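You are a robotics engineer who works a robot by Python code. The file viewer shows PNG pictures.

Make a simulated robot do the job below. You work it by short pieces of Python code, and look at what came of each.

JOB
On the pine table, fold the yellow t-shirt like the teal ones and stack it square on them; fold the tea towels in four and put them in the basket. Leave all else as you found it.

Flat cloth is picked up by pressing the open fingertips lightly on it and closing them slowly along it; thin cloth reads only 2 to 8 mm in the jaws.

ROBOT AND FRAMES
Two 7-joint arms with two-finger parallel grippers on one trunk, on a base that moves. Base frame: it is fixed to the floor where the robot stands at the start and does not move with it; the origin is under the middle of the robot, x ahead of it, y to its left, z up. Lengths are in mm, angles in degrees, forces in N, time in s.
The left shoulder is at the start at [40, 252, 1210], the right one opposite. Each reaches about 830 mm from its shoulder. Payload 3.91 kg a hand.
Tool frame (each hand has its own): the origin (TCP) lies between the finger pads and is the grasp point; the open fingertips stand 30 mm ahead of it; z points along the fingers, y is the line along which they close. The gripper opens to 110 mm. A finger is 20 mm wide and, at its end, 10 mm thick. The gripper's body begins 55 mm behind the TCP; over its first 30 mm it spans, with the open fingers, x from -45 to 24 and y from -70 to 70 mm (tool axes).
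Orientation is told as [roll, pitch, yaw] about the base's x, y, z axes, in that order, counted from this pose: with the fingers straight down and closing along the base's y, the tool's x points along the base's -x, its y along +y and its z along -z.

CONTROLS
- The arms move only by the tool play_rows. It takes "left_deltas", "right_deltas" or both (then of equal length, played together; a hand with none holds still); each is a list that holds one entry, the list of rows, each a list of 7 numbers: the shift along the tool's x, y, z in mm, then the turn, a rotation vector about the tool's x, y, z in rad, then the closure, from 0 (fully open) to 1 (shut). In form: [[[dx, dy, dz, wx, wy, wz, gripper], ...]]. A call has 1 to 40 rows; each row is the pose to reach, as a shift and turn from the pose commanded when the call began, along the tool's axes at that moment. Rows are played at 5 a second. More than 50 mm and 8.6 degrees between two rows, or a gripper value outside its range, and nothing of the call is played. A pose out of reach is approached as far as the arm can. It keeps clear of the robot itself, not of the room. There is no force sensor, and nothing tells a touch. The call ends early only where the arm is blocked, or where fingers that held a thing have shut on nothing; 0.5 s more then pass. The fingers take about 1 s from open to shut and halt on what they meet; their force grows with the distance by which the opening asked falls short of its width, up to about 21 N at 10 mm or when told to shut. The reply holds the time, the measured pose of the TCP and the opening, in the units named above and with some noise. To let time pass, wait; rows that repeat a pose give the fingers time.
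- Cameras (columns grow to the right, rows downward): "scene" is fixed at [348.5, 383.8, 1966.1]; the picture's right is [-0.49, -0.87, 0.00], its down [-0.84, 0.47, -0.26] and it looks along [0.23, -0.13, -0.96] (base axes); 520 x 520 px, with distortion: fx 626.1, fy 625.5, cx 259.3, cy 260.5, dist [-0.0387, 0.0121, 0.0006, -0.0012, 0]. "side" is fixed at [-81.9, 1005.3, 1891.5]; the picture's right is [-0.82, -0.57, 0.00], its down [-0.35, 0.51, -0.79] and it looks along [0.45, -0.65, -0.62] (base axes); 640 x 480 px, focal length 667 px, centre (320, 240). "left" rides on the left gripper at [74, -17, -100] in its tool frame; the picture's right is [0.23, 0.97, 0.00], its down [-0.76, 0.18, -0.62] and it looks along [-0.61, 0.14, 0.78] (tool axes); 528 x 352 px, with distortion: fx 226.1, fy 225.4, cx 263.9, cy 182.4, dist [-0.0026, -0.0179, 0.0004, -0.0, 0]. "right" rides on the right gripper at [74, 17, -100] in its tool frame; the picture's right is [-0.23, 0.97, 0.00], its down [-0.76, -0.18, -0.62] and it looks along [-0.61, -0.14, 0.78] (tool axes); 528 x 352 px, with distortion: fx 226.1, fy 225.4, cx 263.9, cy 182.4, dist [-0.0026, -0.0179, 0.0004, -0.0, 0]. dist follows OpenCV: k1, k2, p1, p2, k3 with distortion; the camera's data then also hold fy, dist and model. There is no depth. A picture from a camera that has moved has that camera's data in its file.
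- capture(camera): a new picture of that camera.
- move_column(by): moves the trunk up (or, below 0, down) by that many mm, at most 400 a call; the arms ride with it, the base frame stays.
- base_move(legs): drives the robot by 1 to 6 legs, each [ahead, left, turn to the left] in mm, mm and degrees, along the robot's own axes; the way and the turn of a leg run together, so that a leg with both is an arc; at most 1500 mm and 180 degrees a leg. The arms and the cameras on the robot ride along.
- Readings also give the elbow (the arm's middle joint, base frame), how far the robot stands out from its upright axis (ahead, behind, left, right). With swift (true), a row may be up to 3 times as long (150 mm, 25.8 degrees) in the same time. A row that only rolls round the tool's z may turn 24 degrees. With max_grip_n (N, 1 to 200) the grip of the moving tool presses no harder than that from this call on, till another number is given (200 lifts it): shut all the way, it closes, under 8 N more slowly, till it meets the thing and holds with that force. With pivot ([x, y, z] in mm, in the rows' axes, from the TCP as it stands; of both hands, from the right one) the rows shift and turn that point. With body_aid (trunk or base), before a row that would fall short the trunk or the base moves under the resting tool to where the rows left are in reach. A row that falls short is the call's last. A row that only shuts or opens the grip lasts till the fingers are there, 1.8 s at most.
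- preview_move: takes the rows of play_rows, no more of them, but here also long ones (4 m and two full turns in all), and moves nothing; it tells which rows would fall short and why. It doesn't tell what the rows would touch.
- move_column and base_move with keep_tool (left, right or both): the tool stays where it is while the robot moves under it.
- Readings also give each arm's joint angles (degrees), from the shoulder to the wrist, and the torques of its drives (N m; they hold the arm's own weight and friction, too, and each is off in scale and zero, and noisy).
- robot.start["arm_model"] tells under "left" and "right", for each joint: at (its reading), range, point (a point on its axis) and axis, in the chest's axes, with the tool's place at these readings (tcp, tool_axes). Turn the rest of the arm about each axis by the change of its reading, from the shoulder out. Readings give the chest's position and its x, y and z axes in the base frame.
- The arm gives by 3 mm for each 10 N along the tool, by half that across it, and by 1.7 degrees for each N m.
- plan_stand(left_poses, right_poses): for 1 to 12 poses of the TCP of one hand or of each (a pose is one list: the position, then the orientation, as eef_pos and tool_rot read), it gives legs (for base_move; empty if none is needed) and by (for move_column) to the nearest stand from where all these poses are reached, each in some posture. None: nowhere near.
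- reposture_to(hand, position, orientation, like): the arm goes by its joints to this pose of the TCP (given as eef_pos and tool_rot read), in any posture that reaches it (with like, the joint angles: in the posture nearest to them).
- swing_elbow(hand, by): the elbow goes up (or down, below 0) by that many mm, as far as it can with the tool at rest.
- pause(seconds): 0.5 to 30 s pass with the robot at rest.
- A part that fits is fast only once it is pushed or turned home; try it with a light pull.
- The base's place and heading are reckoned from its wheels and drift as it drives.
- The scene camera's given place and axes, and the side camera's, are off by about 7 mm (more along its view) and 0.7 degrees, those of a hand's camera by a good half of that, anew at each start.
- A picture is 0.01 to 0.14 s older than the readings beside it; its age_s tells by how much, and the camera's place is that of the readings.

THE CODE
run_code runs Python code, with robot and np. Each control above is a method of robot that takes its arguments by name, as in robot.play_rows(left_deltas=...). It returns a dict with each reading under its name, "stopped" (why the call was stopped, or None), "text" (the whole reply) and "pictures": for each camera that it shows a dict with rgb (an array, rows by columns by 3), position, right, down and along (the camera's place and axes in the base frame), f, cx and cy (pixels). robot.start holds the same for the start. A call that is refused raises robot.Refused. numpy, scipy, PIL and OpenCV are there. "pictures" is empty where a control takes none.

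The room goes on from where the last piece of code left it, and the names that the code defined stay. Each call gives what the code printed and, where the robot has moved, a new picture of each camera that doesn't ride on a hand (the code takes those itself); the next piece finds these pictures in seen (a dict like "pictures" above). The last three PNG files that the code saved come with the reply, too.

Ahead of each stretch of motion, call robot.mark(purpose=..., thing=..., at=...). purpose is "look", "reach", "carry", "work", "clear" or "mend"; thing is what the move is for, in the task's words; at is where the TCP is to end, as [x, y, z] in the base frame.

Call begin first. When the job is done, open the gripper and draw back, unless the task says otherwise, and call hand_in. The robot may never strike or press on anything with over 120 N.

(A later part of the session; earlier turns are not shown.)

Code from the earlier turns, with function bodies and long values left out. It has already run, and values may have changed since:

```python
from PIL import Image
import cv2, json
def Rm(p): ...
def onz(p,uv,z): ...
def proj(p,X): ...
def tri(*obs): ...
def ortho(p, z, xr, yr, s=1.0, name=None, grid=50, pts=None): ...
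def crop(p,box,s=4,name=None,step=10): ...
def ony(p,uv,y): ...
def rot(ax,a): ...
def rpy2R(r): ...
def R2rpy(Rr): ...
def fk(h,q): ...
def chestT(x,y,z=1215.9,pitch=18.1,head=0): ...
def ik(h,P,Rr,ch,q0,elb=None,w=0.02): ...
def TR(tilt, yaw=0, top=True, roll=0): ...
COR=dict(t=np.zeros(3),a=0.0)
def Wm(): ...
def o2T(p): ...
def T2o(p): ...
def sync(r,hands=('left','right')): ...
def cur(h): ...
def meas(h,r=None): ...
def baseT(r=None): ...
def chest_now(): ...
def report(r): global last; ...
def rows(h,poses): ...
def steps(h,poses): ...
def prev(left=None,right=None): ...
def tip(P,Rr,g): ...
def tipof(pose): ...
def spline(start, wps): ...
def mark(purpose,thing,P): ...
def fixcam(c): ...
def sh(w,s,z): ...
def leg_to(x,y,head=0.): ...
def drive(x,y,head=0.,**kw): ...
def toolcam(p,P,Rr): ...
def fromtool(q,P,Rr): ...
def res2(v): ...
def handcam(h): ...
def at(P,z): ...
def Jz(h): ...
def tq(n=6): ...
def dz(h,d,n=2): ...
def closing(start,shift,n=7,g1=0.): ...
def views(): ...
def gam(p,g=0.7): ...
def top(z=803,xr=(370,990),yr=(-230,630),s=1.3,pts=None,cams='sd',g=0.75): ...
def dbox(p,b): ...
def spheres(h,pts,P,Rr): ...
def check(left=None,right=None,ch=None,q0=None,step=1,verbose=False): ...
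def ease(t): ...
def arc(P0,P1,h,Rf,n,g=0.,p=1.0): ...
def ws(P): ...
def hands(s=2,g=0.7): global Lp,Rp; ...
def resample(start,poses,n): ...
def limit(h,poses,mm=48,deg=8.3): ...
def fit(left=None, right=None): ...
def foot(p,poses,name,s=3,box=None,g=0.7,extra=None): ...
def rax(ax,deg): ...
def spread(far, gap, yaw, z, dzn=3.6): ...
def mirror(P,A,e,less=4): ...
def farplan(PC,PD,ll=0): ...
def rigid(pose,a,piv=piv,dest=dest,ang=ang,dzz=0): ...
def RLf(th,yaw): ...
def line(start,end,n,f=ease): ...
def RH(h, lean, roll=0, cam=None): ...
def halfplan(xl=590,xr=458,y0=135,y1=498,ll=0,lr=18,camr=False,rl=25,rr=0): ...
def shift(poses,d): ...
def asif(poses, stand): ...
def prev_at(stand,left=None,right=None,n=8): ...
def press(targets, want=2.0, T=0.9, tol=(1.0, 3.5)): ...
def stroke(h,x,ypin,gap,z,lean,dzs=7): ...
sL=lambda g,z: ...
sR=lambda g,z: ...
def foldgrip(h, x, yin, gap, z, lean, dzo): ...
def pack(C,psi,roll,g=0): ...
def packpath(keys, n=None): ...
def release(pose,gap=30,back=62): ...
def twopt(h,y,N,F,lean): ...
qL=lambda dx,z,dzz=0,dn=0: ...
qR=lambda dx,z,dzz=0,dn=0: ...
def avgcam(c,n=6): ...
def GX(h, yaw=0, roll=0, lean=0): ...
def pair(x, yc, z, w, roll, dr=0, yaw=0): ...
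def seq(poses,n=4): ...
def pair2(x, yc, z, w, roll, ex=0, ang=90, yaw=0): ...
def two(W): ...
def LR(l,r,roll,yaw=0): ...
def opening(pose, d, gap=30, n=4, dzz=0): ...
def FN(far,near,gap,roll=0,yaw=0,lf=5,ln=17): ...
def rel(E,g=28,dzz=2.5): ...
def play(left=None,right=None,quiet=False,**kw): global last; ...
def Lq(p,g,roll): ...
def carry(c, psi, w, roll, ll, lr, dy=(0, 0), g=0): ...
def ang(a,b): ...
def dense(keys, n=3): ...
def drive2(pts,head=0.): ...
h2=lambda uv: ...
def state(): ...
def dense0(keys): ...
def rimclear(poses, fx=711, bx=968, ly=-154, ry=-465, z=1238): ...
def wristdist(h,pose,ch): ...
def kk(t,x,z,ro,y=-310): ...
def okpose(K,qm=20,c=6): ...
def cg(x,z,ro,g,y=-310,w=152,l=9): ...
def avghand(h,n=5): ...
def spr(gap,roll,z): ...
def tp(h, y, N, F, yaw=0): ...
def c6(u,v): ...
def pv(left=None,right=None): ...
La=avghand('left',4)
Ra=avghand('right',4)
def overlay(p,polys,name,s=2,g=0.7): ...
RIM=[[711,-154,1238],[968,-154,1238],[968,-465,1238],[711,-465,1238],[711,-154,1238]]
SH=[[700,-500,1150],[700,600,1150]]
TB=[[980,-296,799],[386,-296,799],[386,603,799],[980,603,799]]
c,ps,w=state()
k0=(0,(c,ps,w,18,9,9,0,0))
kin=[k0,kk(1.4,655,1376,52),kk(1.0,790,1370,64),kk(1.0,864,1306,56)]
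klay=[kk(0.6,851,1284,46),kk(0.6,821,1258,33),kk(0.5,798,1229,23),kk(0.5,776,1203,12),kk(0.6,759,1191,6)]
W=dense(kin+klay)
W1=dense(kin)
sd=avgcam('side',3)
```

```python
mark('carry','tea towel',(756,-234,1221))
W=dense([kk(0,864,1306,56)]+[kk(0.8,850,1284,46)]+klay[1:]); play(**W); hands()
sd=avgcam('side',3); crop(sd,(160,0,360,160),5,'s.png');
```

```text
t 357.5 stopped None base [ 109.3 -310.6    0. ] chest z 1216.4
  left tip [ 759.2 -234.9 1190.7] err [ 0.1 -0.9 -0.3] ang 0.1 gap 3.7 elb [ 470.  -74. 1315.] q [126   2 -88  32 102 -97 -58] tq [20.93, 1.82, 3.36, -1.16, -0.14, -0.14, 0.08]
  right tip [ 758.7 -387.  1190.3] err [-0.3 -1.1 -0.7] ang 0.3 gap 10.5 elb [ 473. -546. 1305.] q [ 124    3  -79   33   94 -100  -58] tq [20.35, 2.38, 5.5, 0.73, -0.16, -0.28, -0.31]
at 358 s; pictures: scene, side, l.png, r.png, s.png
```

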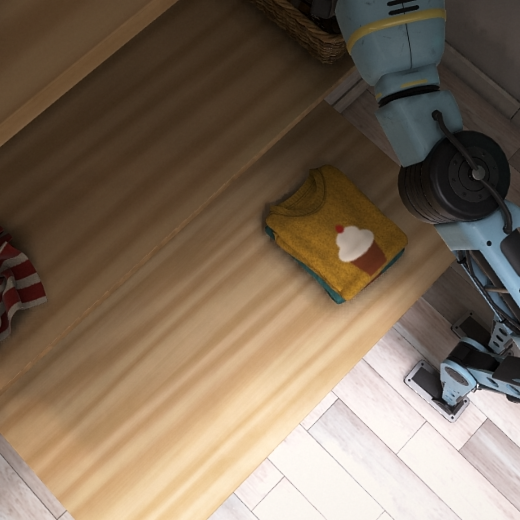

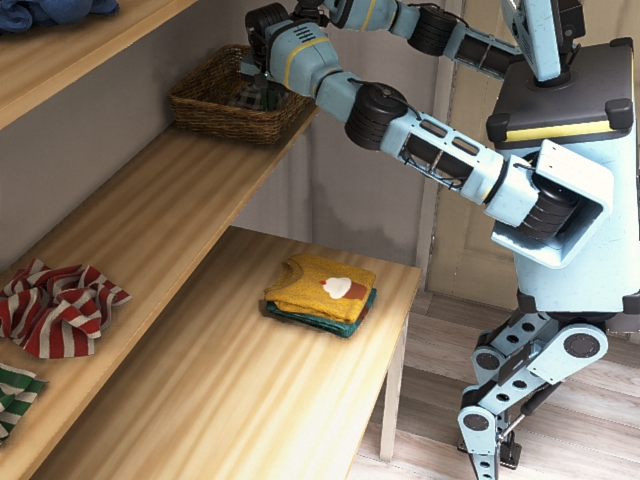

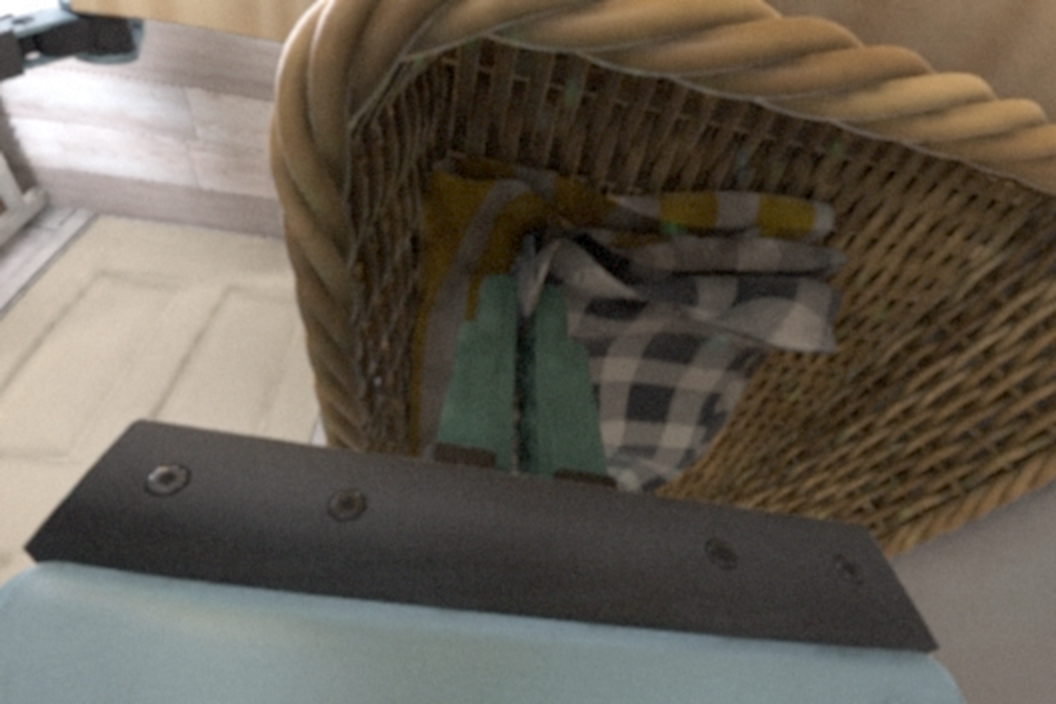

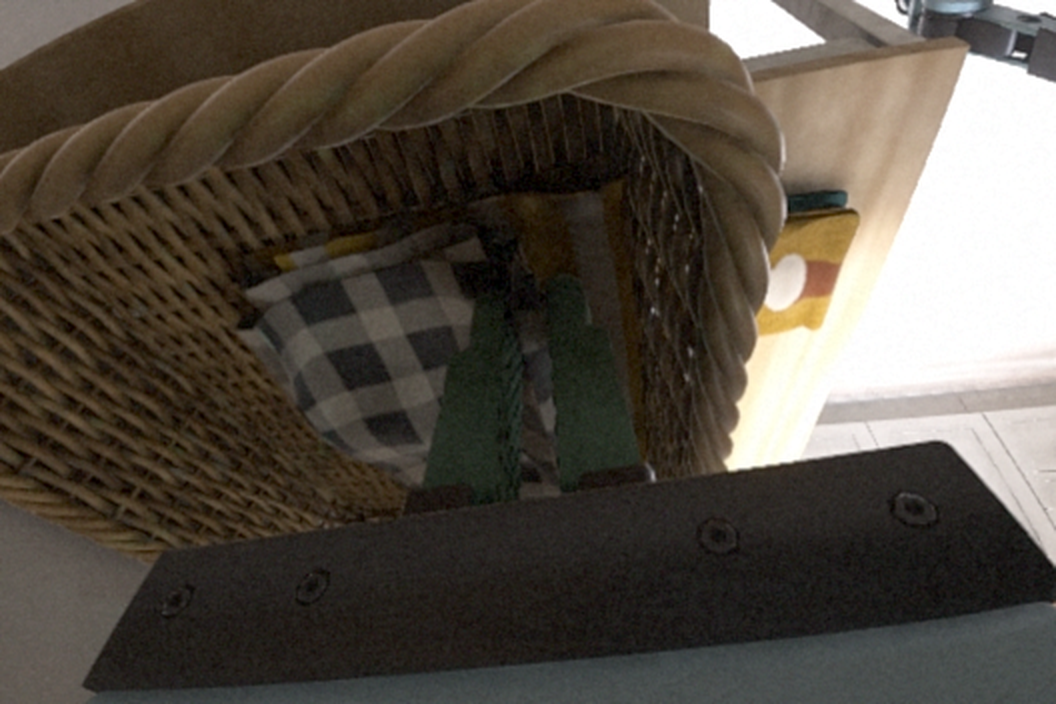

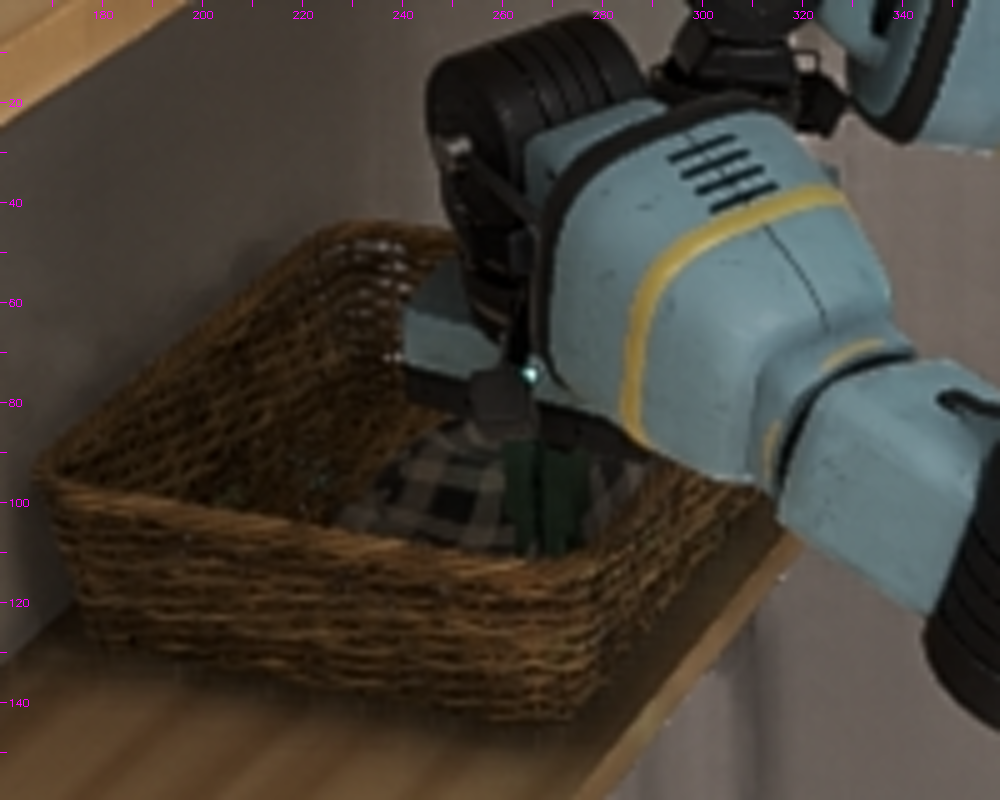

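```python
mark('clear','tea towel',(758,-234,1300))
A=cg(762,1187,5,26); B=cg(765,1272,12,28)
Ls=line(cur('left'),A[0],4)+line(A[0],B[0],5); Rs=line(cur('right'),A[1],4)+line(A[1],B[1],5)
print(rimclear(Ls),rimclear(Rs),pv(Ls,Rs)); check(Ls,Rs)
```

```text
(6, 'finger', 3) (6, 'finger', 3) left hand would fall short: row 9 (row 9: the arm is stretched; short by 10.0 mm and 1.0 degrees; no clear posture reaches the last pose from here; it does with the base 100.0 mm ahead and 0.0 to the left; it does with the tool turned by [4.0, -14.0, 2.0] degrees about the base axes; with body_aid the robot looks for a place fro
left ikerr 3.0 {'shelf': (105, 'body', 3), 'upper': (25, 'wrist', 8), 'wall': (147, 'body', 3), 'table': (404, 'upper', 3), 'basket': (14, 'body', 3)} qmin [ 126.   -8.  -88.   11.  100. -100.  -69.] qmax [134.   1. -87.  30. 102. -97. -59.]
right ikerr 1.7 {'shelf': (105, 'body', 3), 'upper': (24, 'wrist', 8), 'wall': (147, 'body', 3), 'table': (467, 'upper', 3), 'basket': (14, 'body', 3)} qmin [ 124.   -7.  -80.   11.   92. -101.  -70.] qmax [ 133.    2.  -79.   32.   94. -100.  -59.]
arm-arm (92, 'body', 'body', 0)
at 358 s; pictures: scene, side
```

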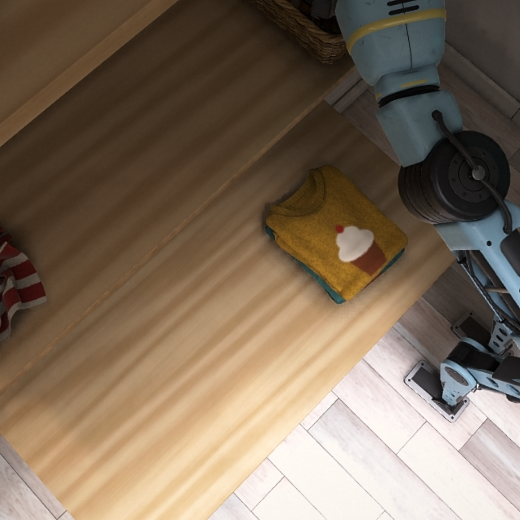

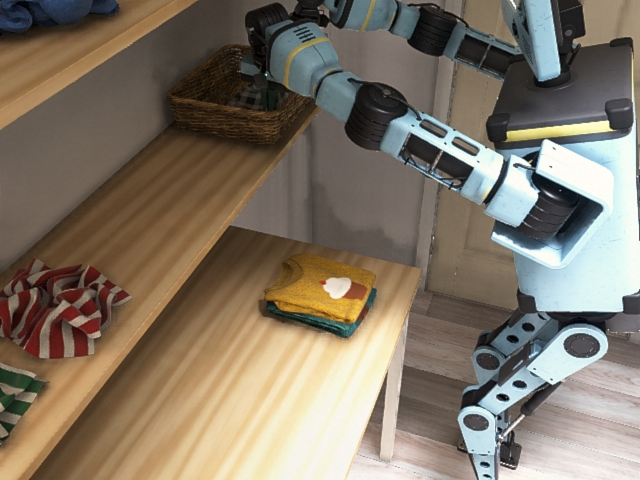

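```python
A=cg(763,1187,4.5,24); M=cg(765,1228,9,24); B=cg(758,1268,15,24)
Ls=line(cur('left'),A[0],4)+spline(A[0],[(0.5,M[0]),(0.5,B[0])]); Rs=line(cur('right'),A[1],4)+spline(A[1],[(0.5,M[1]),(0.5,B[1])])
print(rimclear(Ls),rimclear(Rs),pv(Ls,Rs)); o=check(Ls,Rs)
if 'every row' in pv(Ls,Rs) and min(rimclear(Ls)[0],rimclear(Rs)[0])>=7:
    play(left=Ls,right=Rs); hands(2,0.55)
    sd=avgcam('side',3); crop(sd,(160,0,360,160),5,'s.png');
```

```text
(9, 'finger', 3) (9, 'finger', 3) every row is in reach
left ikerr 0.0 {'shelf': (105, 'body', 3), 'upper': (30, 'wrist', 8), 'wall': (145, 'body', 3), 'table': (404, 'upper', 3), 'basket': (14, 'body', 3)} qmin [126.  -3. -88.  21. 101. -99. -64.] qmax [133.   4. -87.  36. 102. -95. -56.]
right ikerr 0.0 {'shelf': (105, 'body', 3), 'upper': (30, 'wrist', 8), 'wall': (145, 'body', 3), 'table': (465, 'upper', 3), 'basket': (14, 'body', 3)} qmin [ 124.   -2.  -80.   23.   92. -101.  -63.] qmax [130.   5. -78.  37.  94. -98. -56.]
arm-arm (92, 'body', 'body', 0)
t 360.7 stopped None base [ 109.3 -310.6    0. ] chest z 1218.0
  left tip [ 758.1 -235.2 1267.9] err [ 0.1 -1.2 -0.1] ang 0.1 gap 24.5 elb [ 453.  -63. 1359.] q [134   4 -91  36 105 -94 -57] tq [20.47, 1.97, 3.82, -0.98, -0.02, 0.22, 0.15]
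  right tip [ 758.2 -387.5 1267.3] err [ 0.3 -1.5 -0.6] ang 0.3 gap 23.5 elb [ 458. -556. 1346.] q [131   4 -81  36  94 -98 -56] tq [19.22, 1.62, 5.68, 0.72, -0.01, 0.11, -0.31]
at 361 s; pictures: scene, side, l.png, r.png, s.png
```

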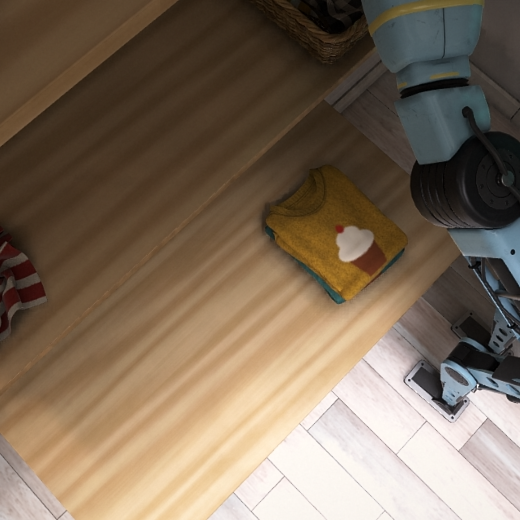

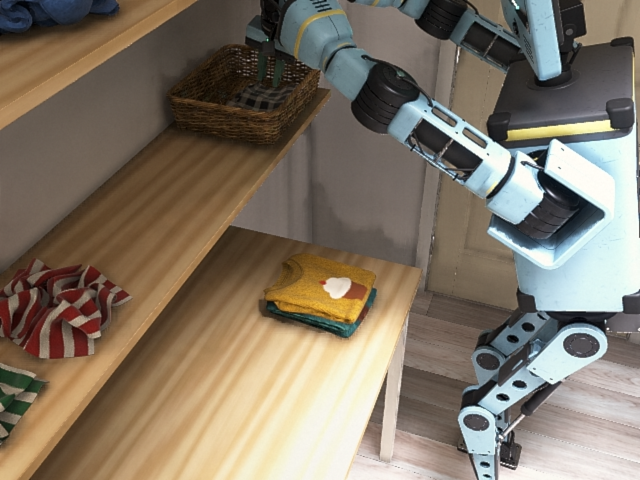

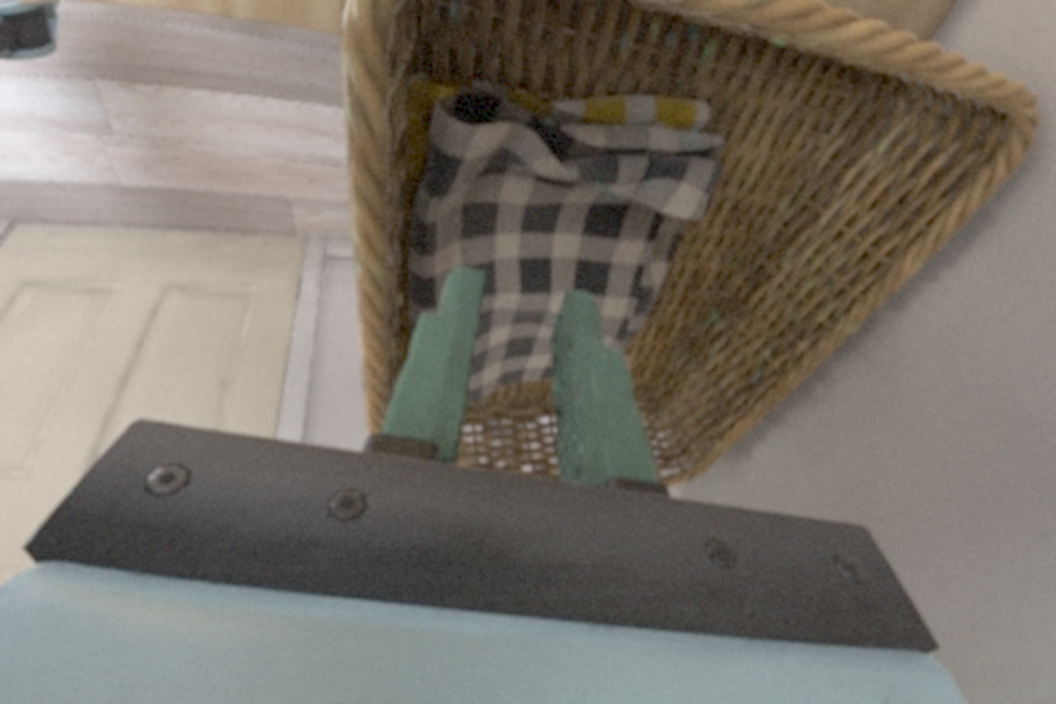

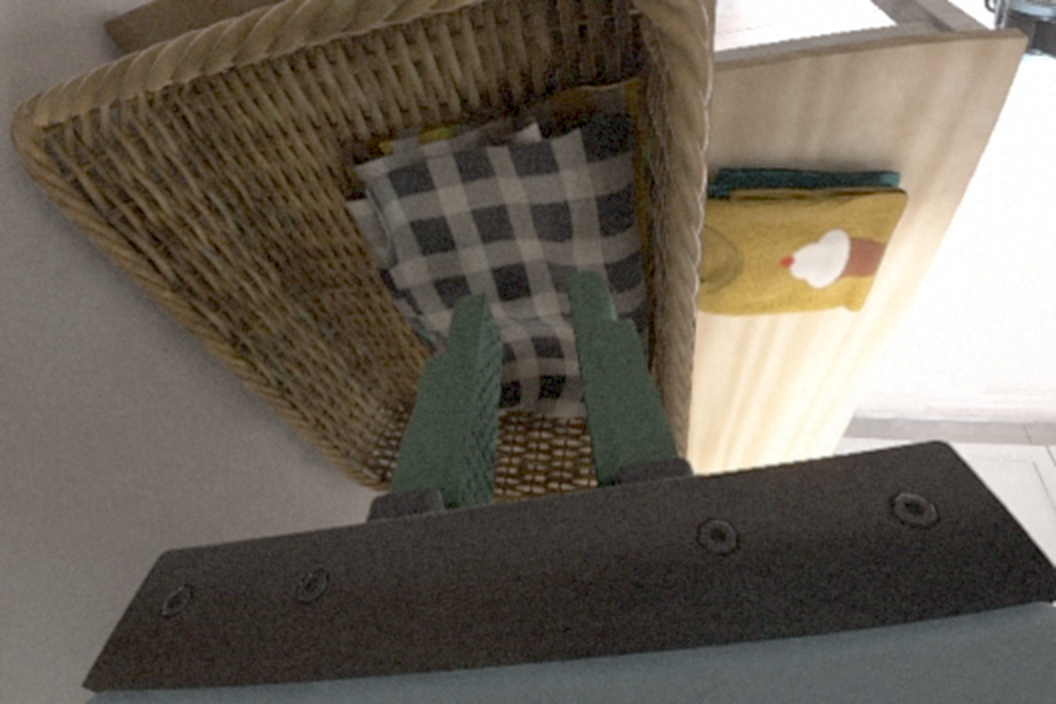

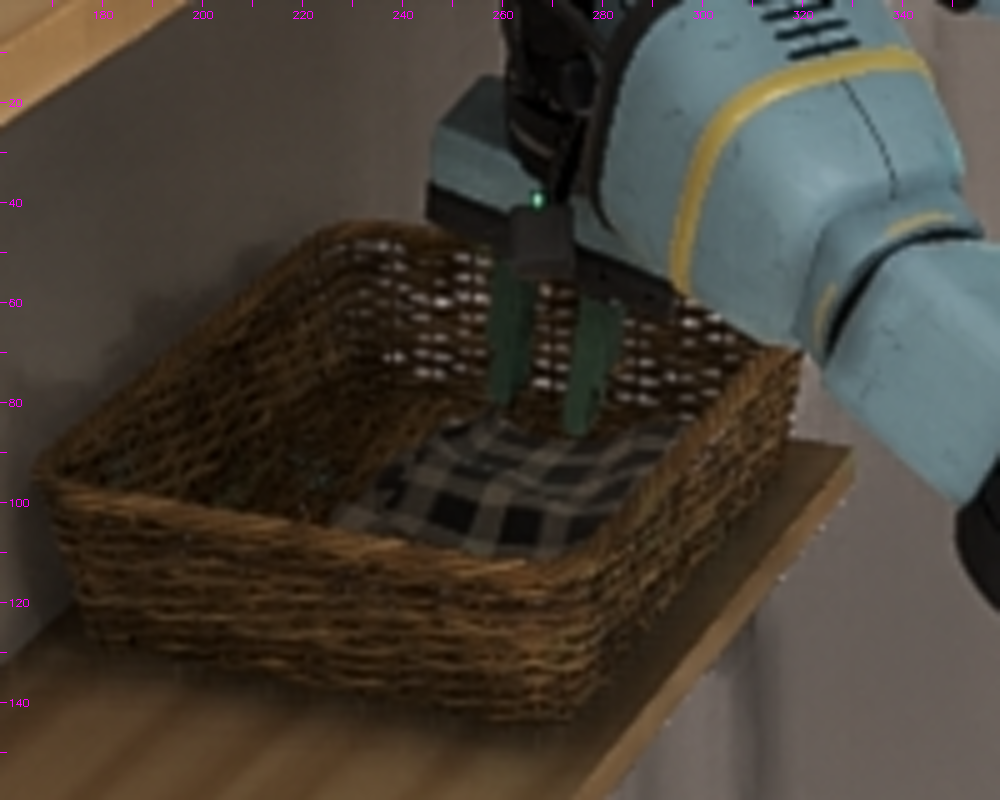

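```python
La=avghand('left',4); Ra=avghand('right',4); sd=avgcam('side',8); sc=avgcam('scene',8)
a=ortho(gam(La,0.55),1185,(700,960),(-470,-150),2.2,'l.png',grid=50); b=ortho(gam(Ra,0.55),1185,(700,960),(-470,-150),2.2,'r.png',grid=50)
Image.fromarray(np.hstack([np.array(Image.open('l.png')),np.array(Image.open('r.png'))])).save('o.png')
crop(gam(sd,0.8),(0,245,150,455),6,'s.png'); crop(gam(sc,0.7),(0,215,70,350),8,'c.png');
```

```text
at 361 s; pictures: o.png, s.png, c.png
```

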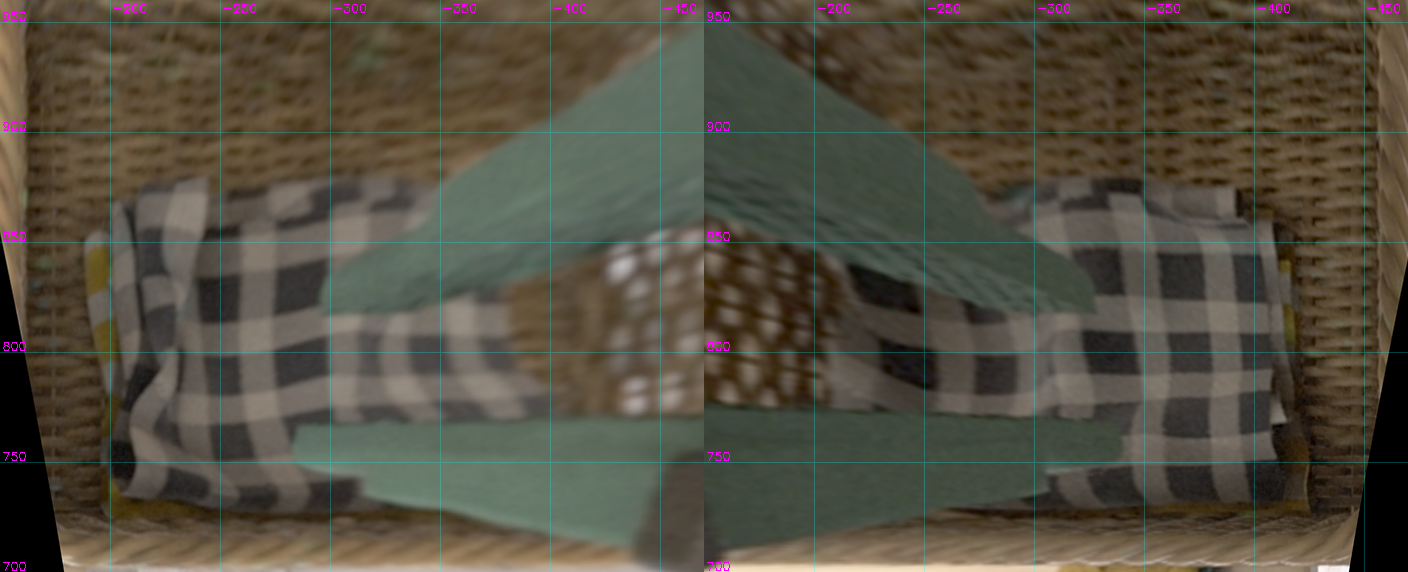

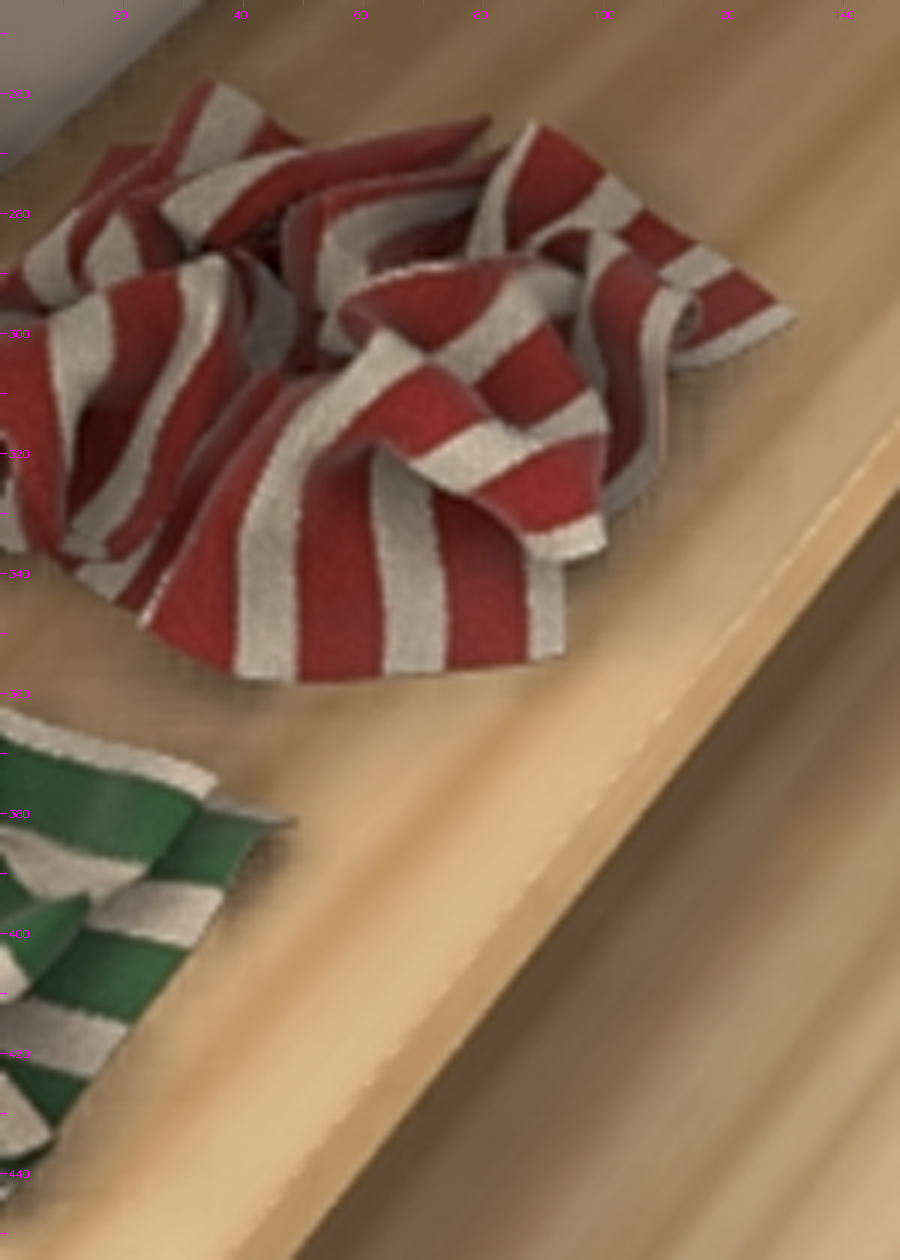

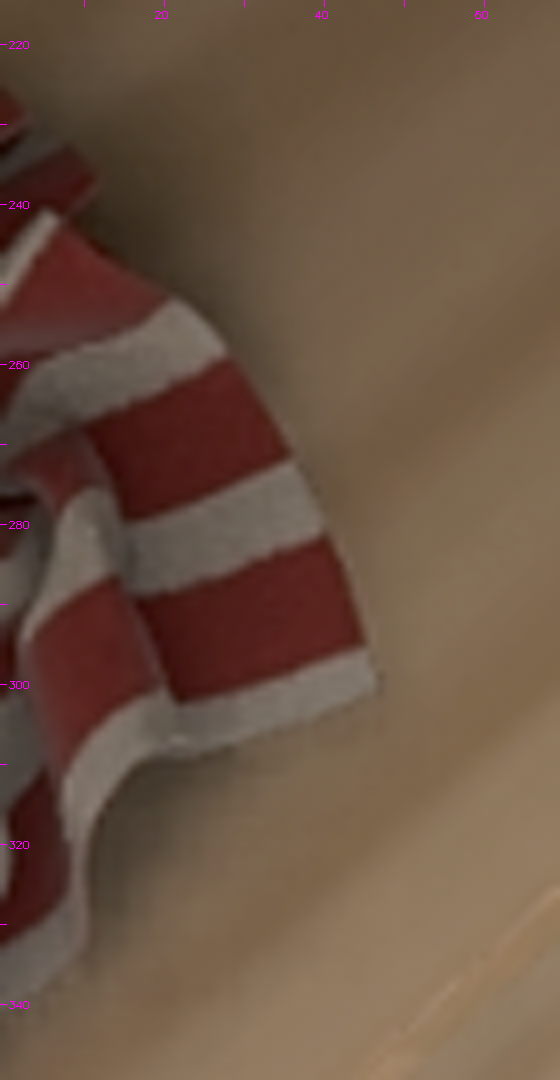

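```python
ortho(gam(sd,0.8),1151,(690,990),(270,720),2.6,'s.png',grid=20); ortho(gam(sc,0.7),1151,(690,900),(280,480),4,'c.png',grid=20);
print(tri((sd,(131.5,297)),(sc,(46.5,300))))
```

```text
(array([ 748.5,  351.1, 1154.1]), [0.3, 0.3])
at 361 s; pictures: s.png, c.png
```

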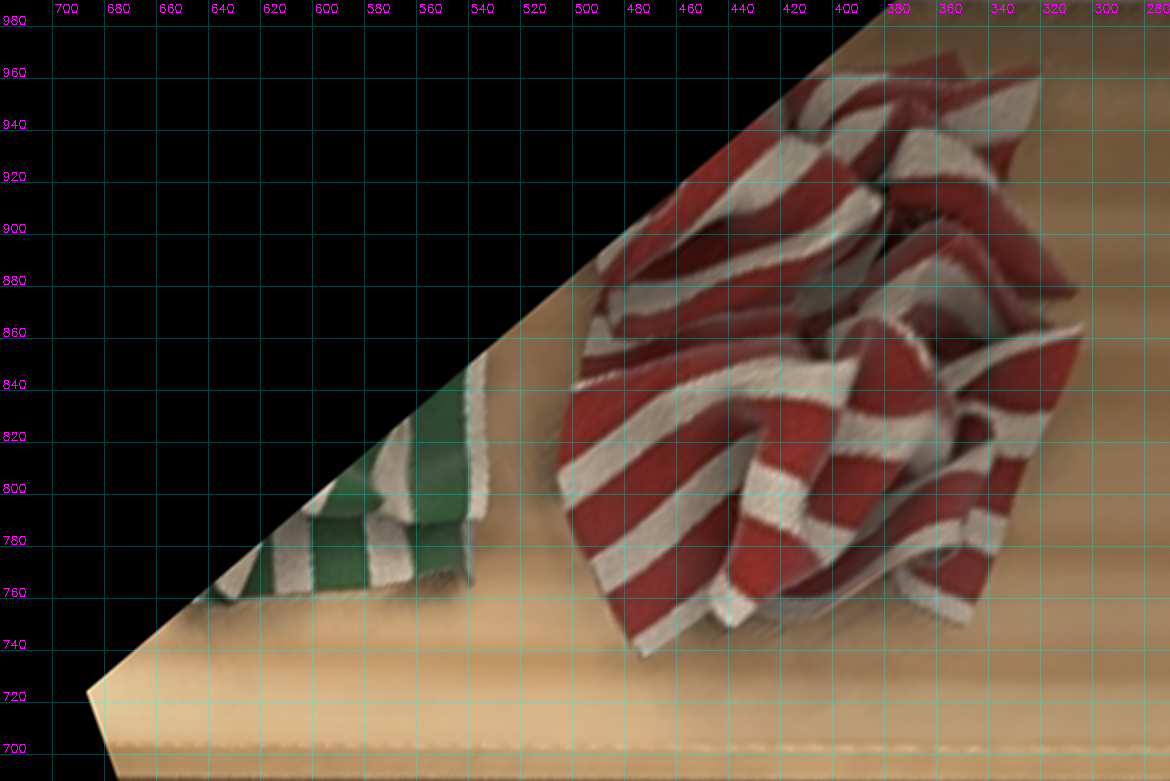

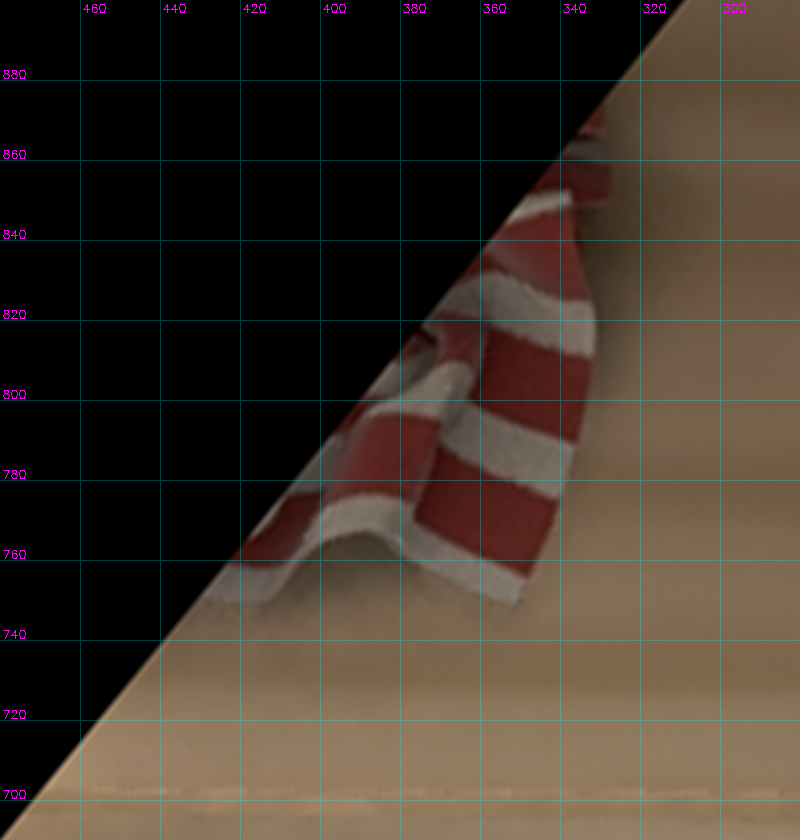

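```python
mark('clear','tea towel',(615,-190,1285))
by=-310.6
tl=tip((615,by+120,1255),GX('left',10,8,6),34); tr=tip((615,by-45,1255),GX('right',-10,8,4),34)
M=cg(715,1276,15,26)
W=two([(0.6,M),(1.0,(tl,tr))]); print(rimclear(W['left']),rimclear(W['right']),pv(**W)); o=check(**W)
play(**W)
mark('reach','tea towel',(620,355,1285))
drive2([(110,-150),(113,400)],0.0)
hands()
```

```text
(17, 'finger', 0) (17, 'finger', 0) every row is in reach
left ikerr 0.0 {'shelf': (178, 'body', 0), 'upper': (27, 'wrist', 1), 'wall': (180, 'body', 0), 'table': (416, 'upper', 7), 'basket': (88, 'body', 0)} qmin [134.   6. -91.  40. 105. -97. -54.] qmax [140.  27. -90.  84. 112. -93. -21.]
right ikerr 0.0 {'shelf': (178, 'body', 0), 'upper': (27, 'wrist', 1), 'wall': (180, 'body', 0), 'table': (482, 'upper', 0), 'basket': (88, 'body', 0)} qmin [ 131.    7.  -80.   41.   95. -105.  -54.] qmax [132.  16. -79.  77. 104. -98. -15.]
arm-arm (68, 'body', 'body', 7)
t 363.3 stopped None base [ 109.3 -310.6    0. ] chest z 1219.9
  left tip [ 614.8 -191.7 1255.3] err [-0.3 -1.2  0.3] ang 0.3 gap 33.0 elb [ 420.   68. 1370.] q [138  27 -89  84 110 -99 -20] tq [16.04, -0.04, 6.47, -2.64, -0.14, 0.1, 0.07]
  right tip [ 615.5 -356.9 1255. ] err [ 0.6 -1.4 -0. ] ang 0.2 gap 33.7 elb [ 443. -620. 1362.] q [ 134   16  -82   77  106 -103  -16] tq [16.48, 1.85, 8.48, -1.12, -0.07, -0.09, -0.27]
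[[  0.8 160.6   0. ]
 [  3.1 550.   -0. ]]
t 370.4 stopped None base [128.4 403.1  -0.6] chest z 1219.9
  left tip [ 626.8  514.7 1255.2] err [0. 0. 0.] ang 0.0 gap 33.0 elb [ 434.  778. 1370.] q [138  27 -89  84 110 -99 -20] tq [16.48, -0.62, 6.19, -2.52, -0.13, 0.11, 0.11]
  right tip [ 625.4  349.3 1255.2] err [0. 0. 0.] ang 0.0 gap 33.7 elb [ 451.   90. 1362.] q [ 134   16  -82   77  106 -103  -16] tq [16.11, 1.52, 8.34, -1.24, -0.09, -0.01, -0.3]
at 370 s; pictures: scene, side, l.png, r.png
```

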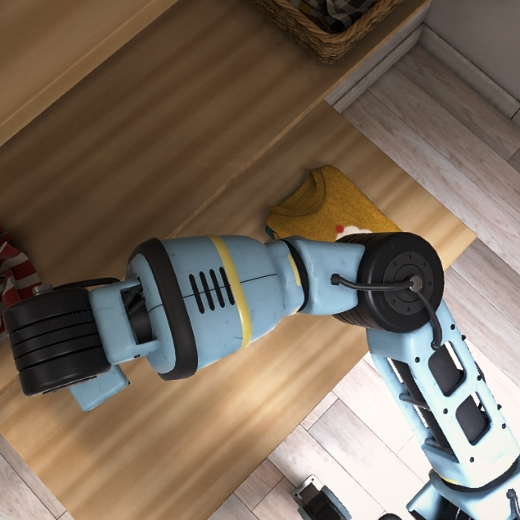

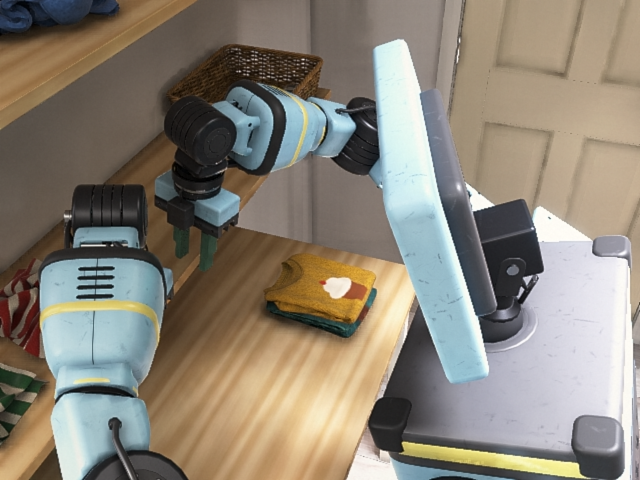

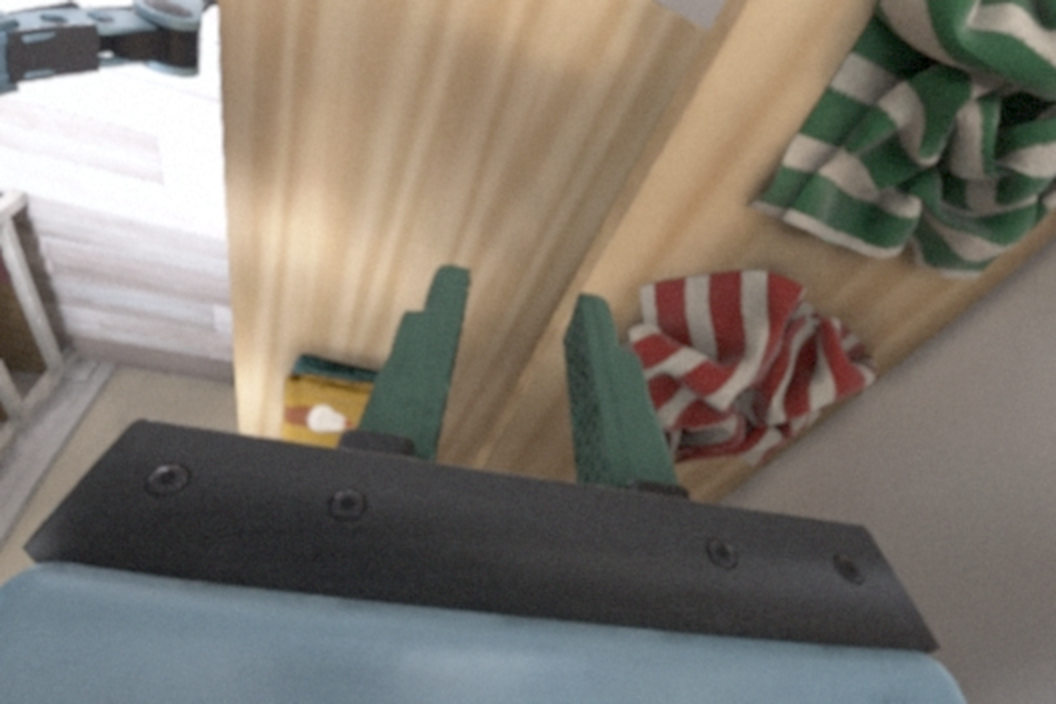

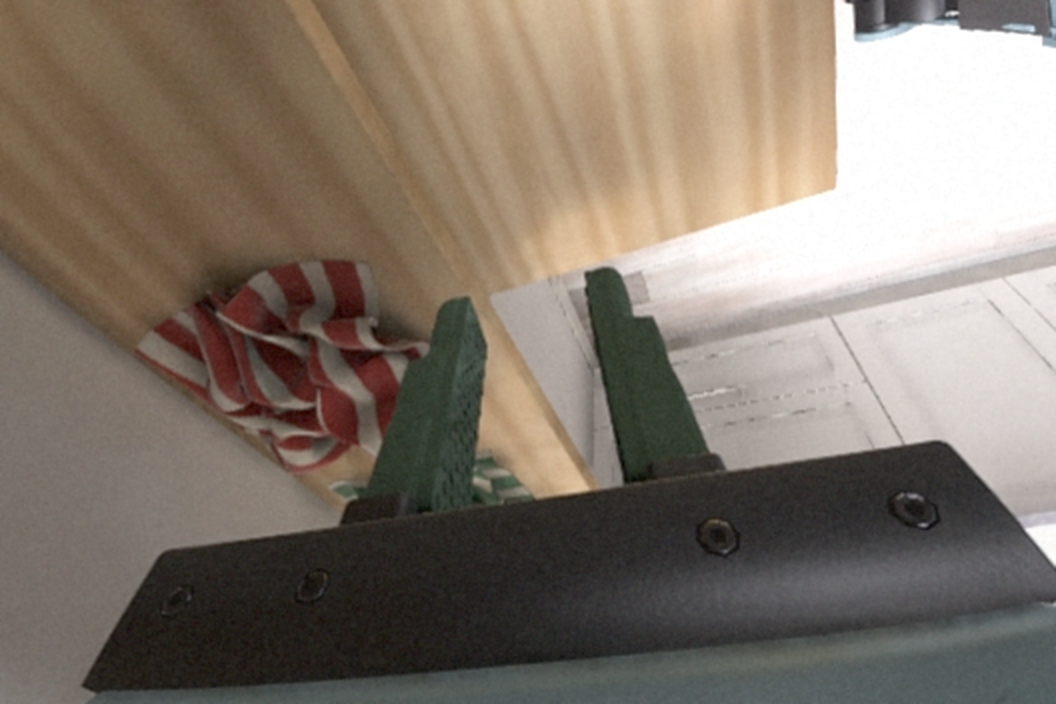

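```python
La=avghand('left',5); Ra=avghand('right',5)
SH=[[700,-500,1150],[700,1000,1150]]
overlay(La,[SH,TB],'l.png'); overlay(Ra,[SH,TB],'r.png')
a=ortho(gam(La,0.8),1152,(690,990),(300,800),2.4,'o.png',grid=20)
print(onz(Ra,h2((368,262)),1153).round(1), onz(La,h2((640,289)),1152).round(1), onz(sd,(93.5,353),1152).round(1),tri((La,h2((640,289))),(sd,(93.5,353))), tri((La,h2((753,202))),(sd,(49,381))), tri((Ra,h2((368,262))),(sd,(131.5,297)),(sc,(46.5,300))))
print(COR)
```

```text
[ 744.2  353.7 1153. ] [ 734.1  476.  1152. ] [ 737.1  472.4 1152. ] (array([ 718.5,  489.3, 1176. ]), [0.8, 0.8]) (array([ 748. ,  551.5, 1172.7]), [0.9, 0.9]) (array([ 746.7,  352.2, 1154.4]), [3.2, 1.6, 1.9])
{'t': array([3.36234425, 2.9944026 , 0.        ]), 'a': np.float64(-0.28235172206562387)}
at 370 s; pictures: l.png, r.png, o.png
```

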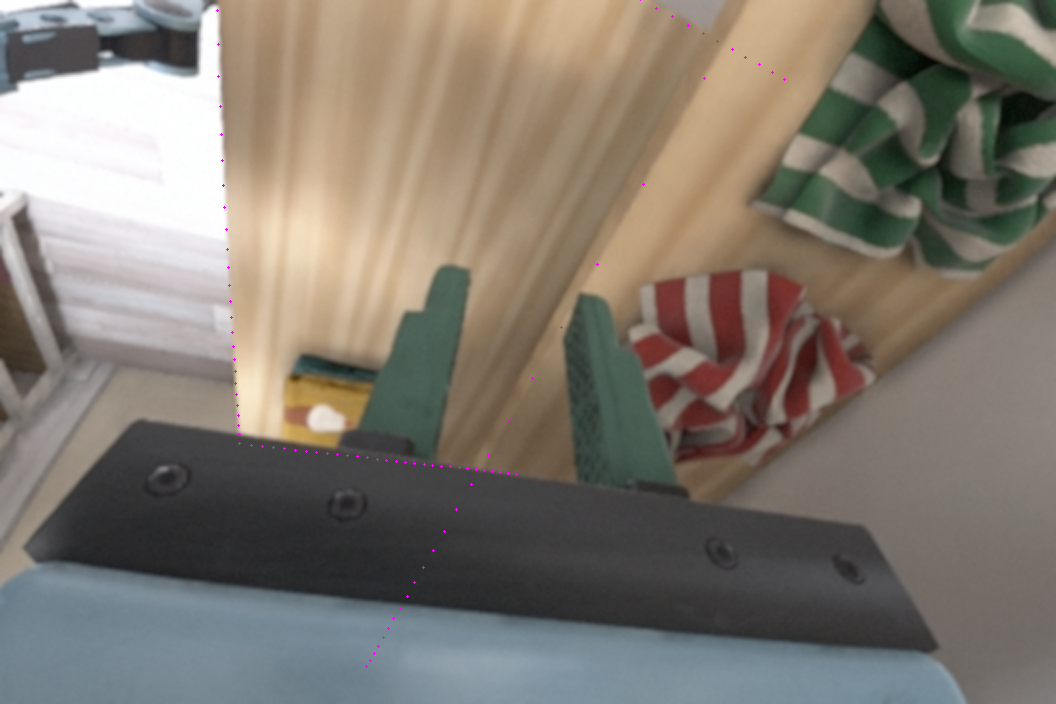

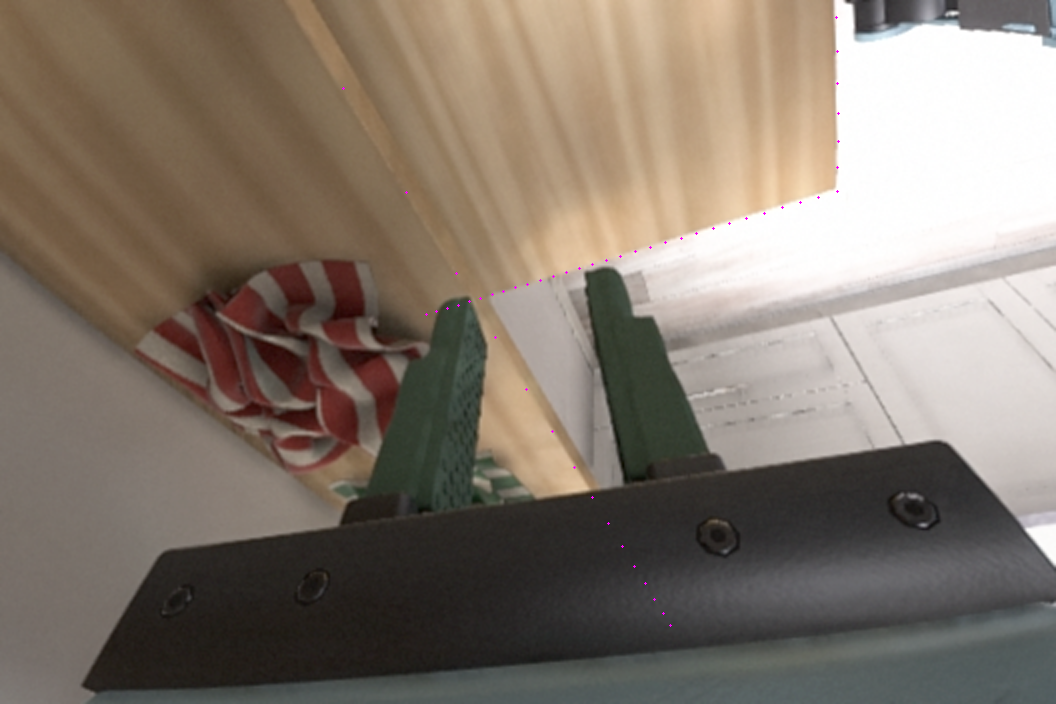

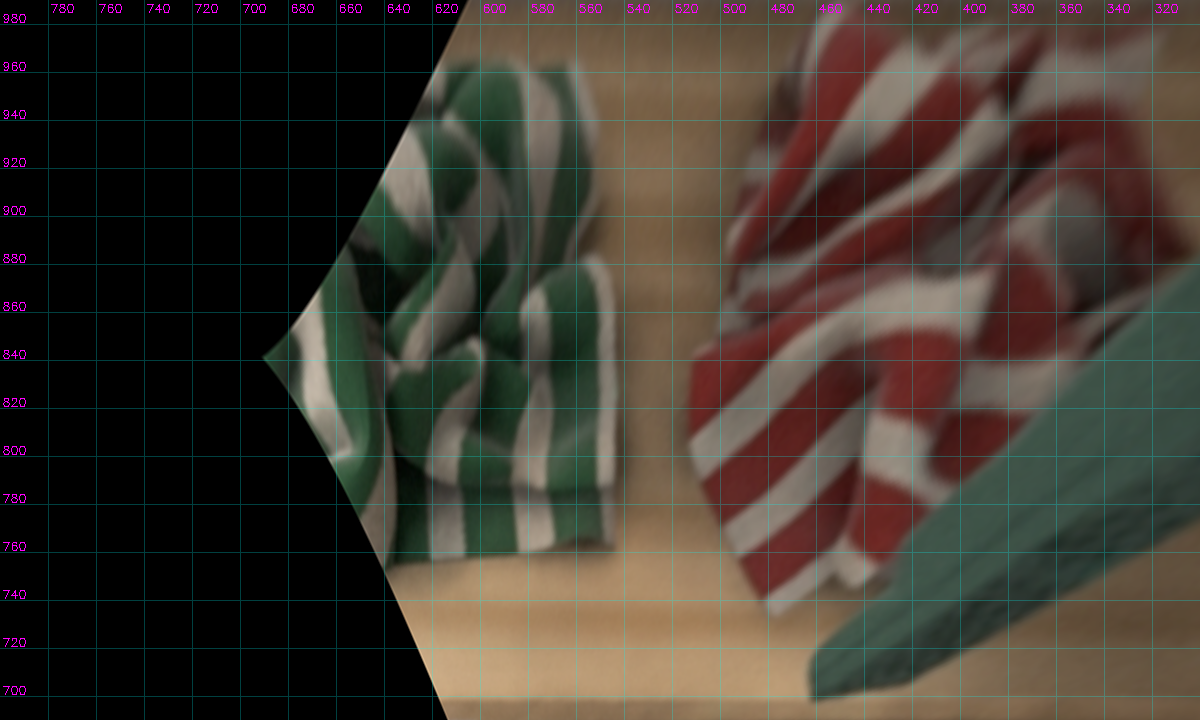

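```python
mark('reach','tea towel',(762,361,1177))
preR=tip((762.5,361.5,1180),GX('right',-21,2,4),34); hovL=tip((738,528,1205),GX('left',22,4,8),34)
W=two([(0.8,(tip((700,525,1232),GX('left',17,6,7),34),tip((715,357,1225),GX('right',-17,5,4),34))),(0.8,(hovL,preR))])
o=check(**W); print(pv(**W))
gR=tip((762.5,361.5,1146.8),GX('right',-21,1.5,3),34); check([hovL],[gR])
```

```text
left ikerr 0.0 {'shelf': (124, 'body', 7), 'upper': (62, 'wrist', 2), 'wall': (174, 'body', 7), 'table': (413, 'upper', 7), 'basket': (628, 'body', 7)} qmin [130.  17. -93.  55. 106. -99. -28.] qmax [137.  26. -89.  82. 110. -96. -21.]
right ikerr 6.4 {'shelf': (101, 'body', 7), 'upper': (60, 'wrist', 2), 'wall': (143, 'body', 7), 'table': (405, 'upper', 7), 'basket': (304, 'fore', 0)} qmin [ 125.  -13.  -90.   11.   98. -103.  -45.] qmax [ 133.   14.  -83.   74.  105. -101.  -17.]
arm-arm (62, 'body', 'body', 4)
right hand would fall short: row 7, 8 (row 7: the arm is stretched; short by 8.0 mm and 1.0 degrees; no clear posture reaches the last pose from here; it does with the base 100.0 mm ahead and 0.0 to the left; it does with the tool turned by [-3.0, -30.0, -2.0] degrees about the base axes; with body_aid the robot looks for a plac
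left ikerr 0.0 {'shelf': (124, 'body', 0), 'upper': (86, 'wrist', 0), 'wall': (174, 'body', 0), 'table': (413, 'upper', 0), 'basket': (628, 'body', 0)} qmin [130.  17. -93.  55. 106. -96. -28.] qmax [130.  17. -93.  55. 106. -96. -28.]
right ikerr 2.3 {'shelf': (68, 'body', 0), 'upper': (142, 'wrist', 0), 'wall': (141, 'body', 0), 'table': (400, 'upper', 0), 'basket': (402, 'fore', 0)} qmin [ 122.  -13.  -91.   11.   98. -100.  -44.] qmax [ 122.  -13.  -91.   11.   98. -100.  -44.]
arm-arm (70, 'body', 'body', 0)
at 370 s; pictures: scene, side
```

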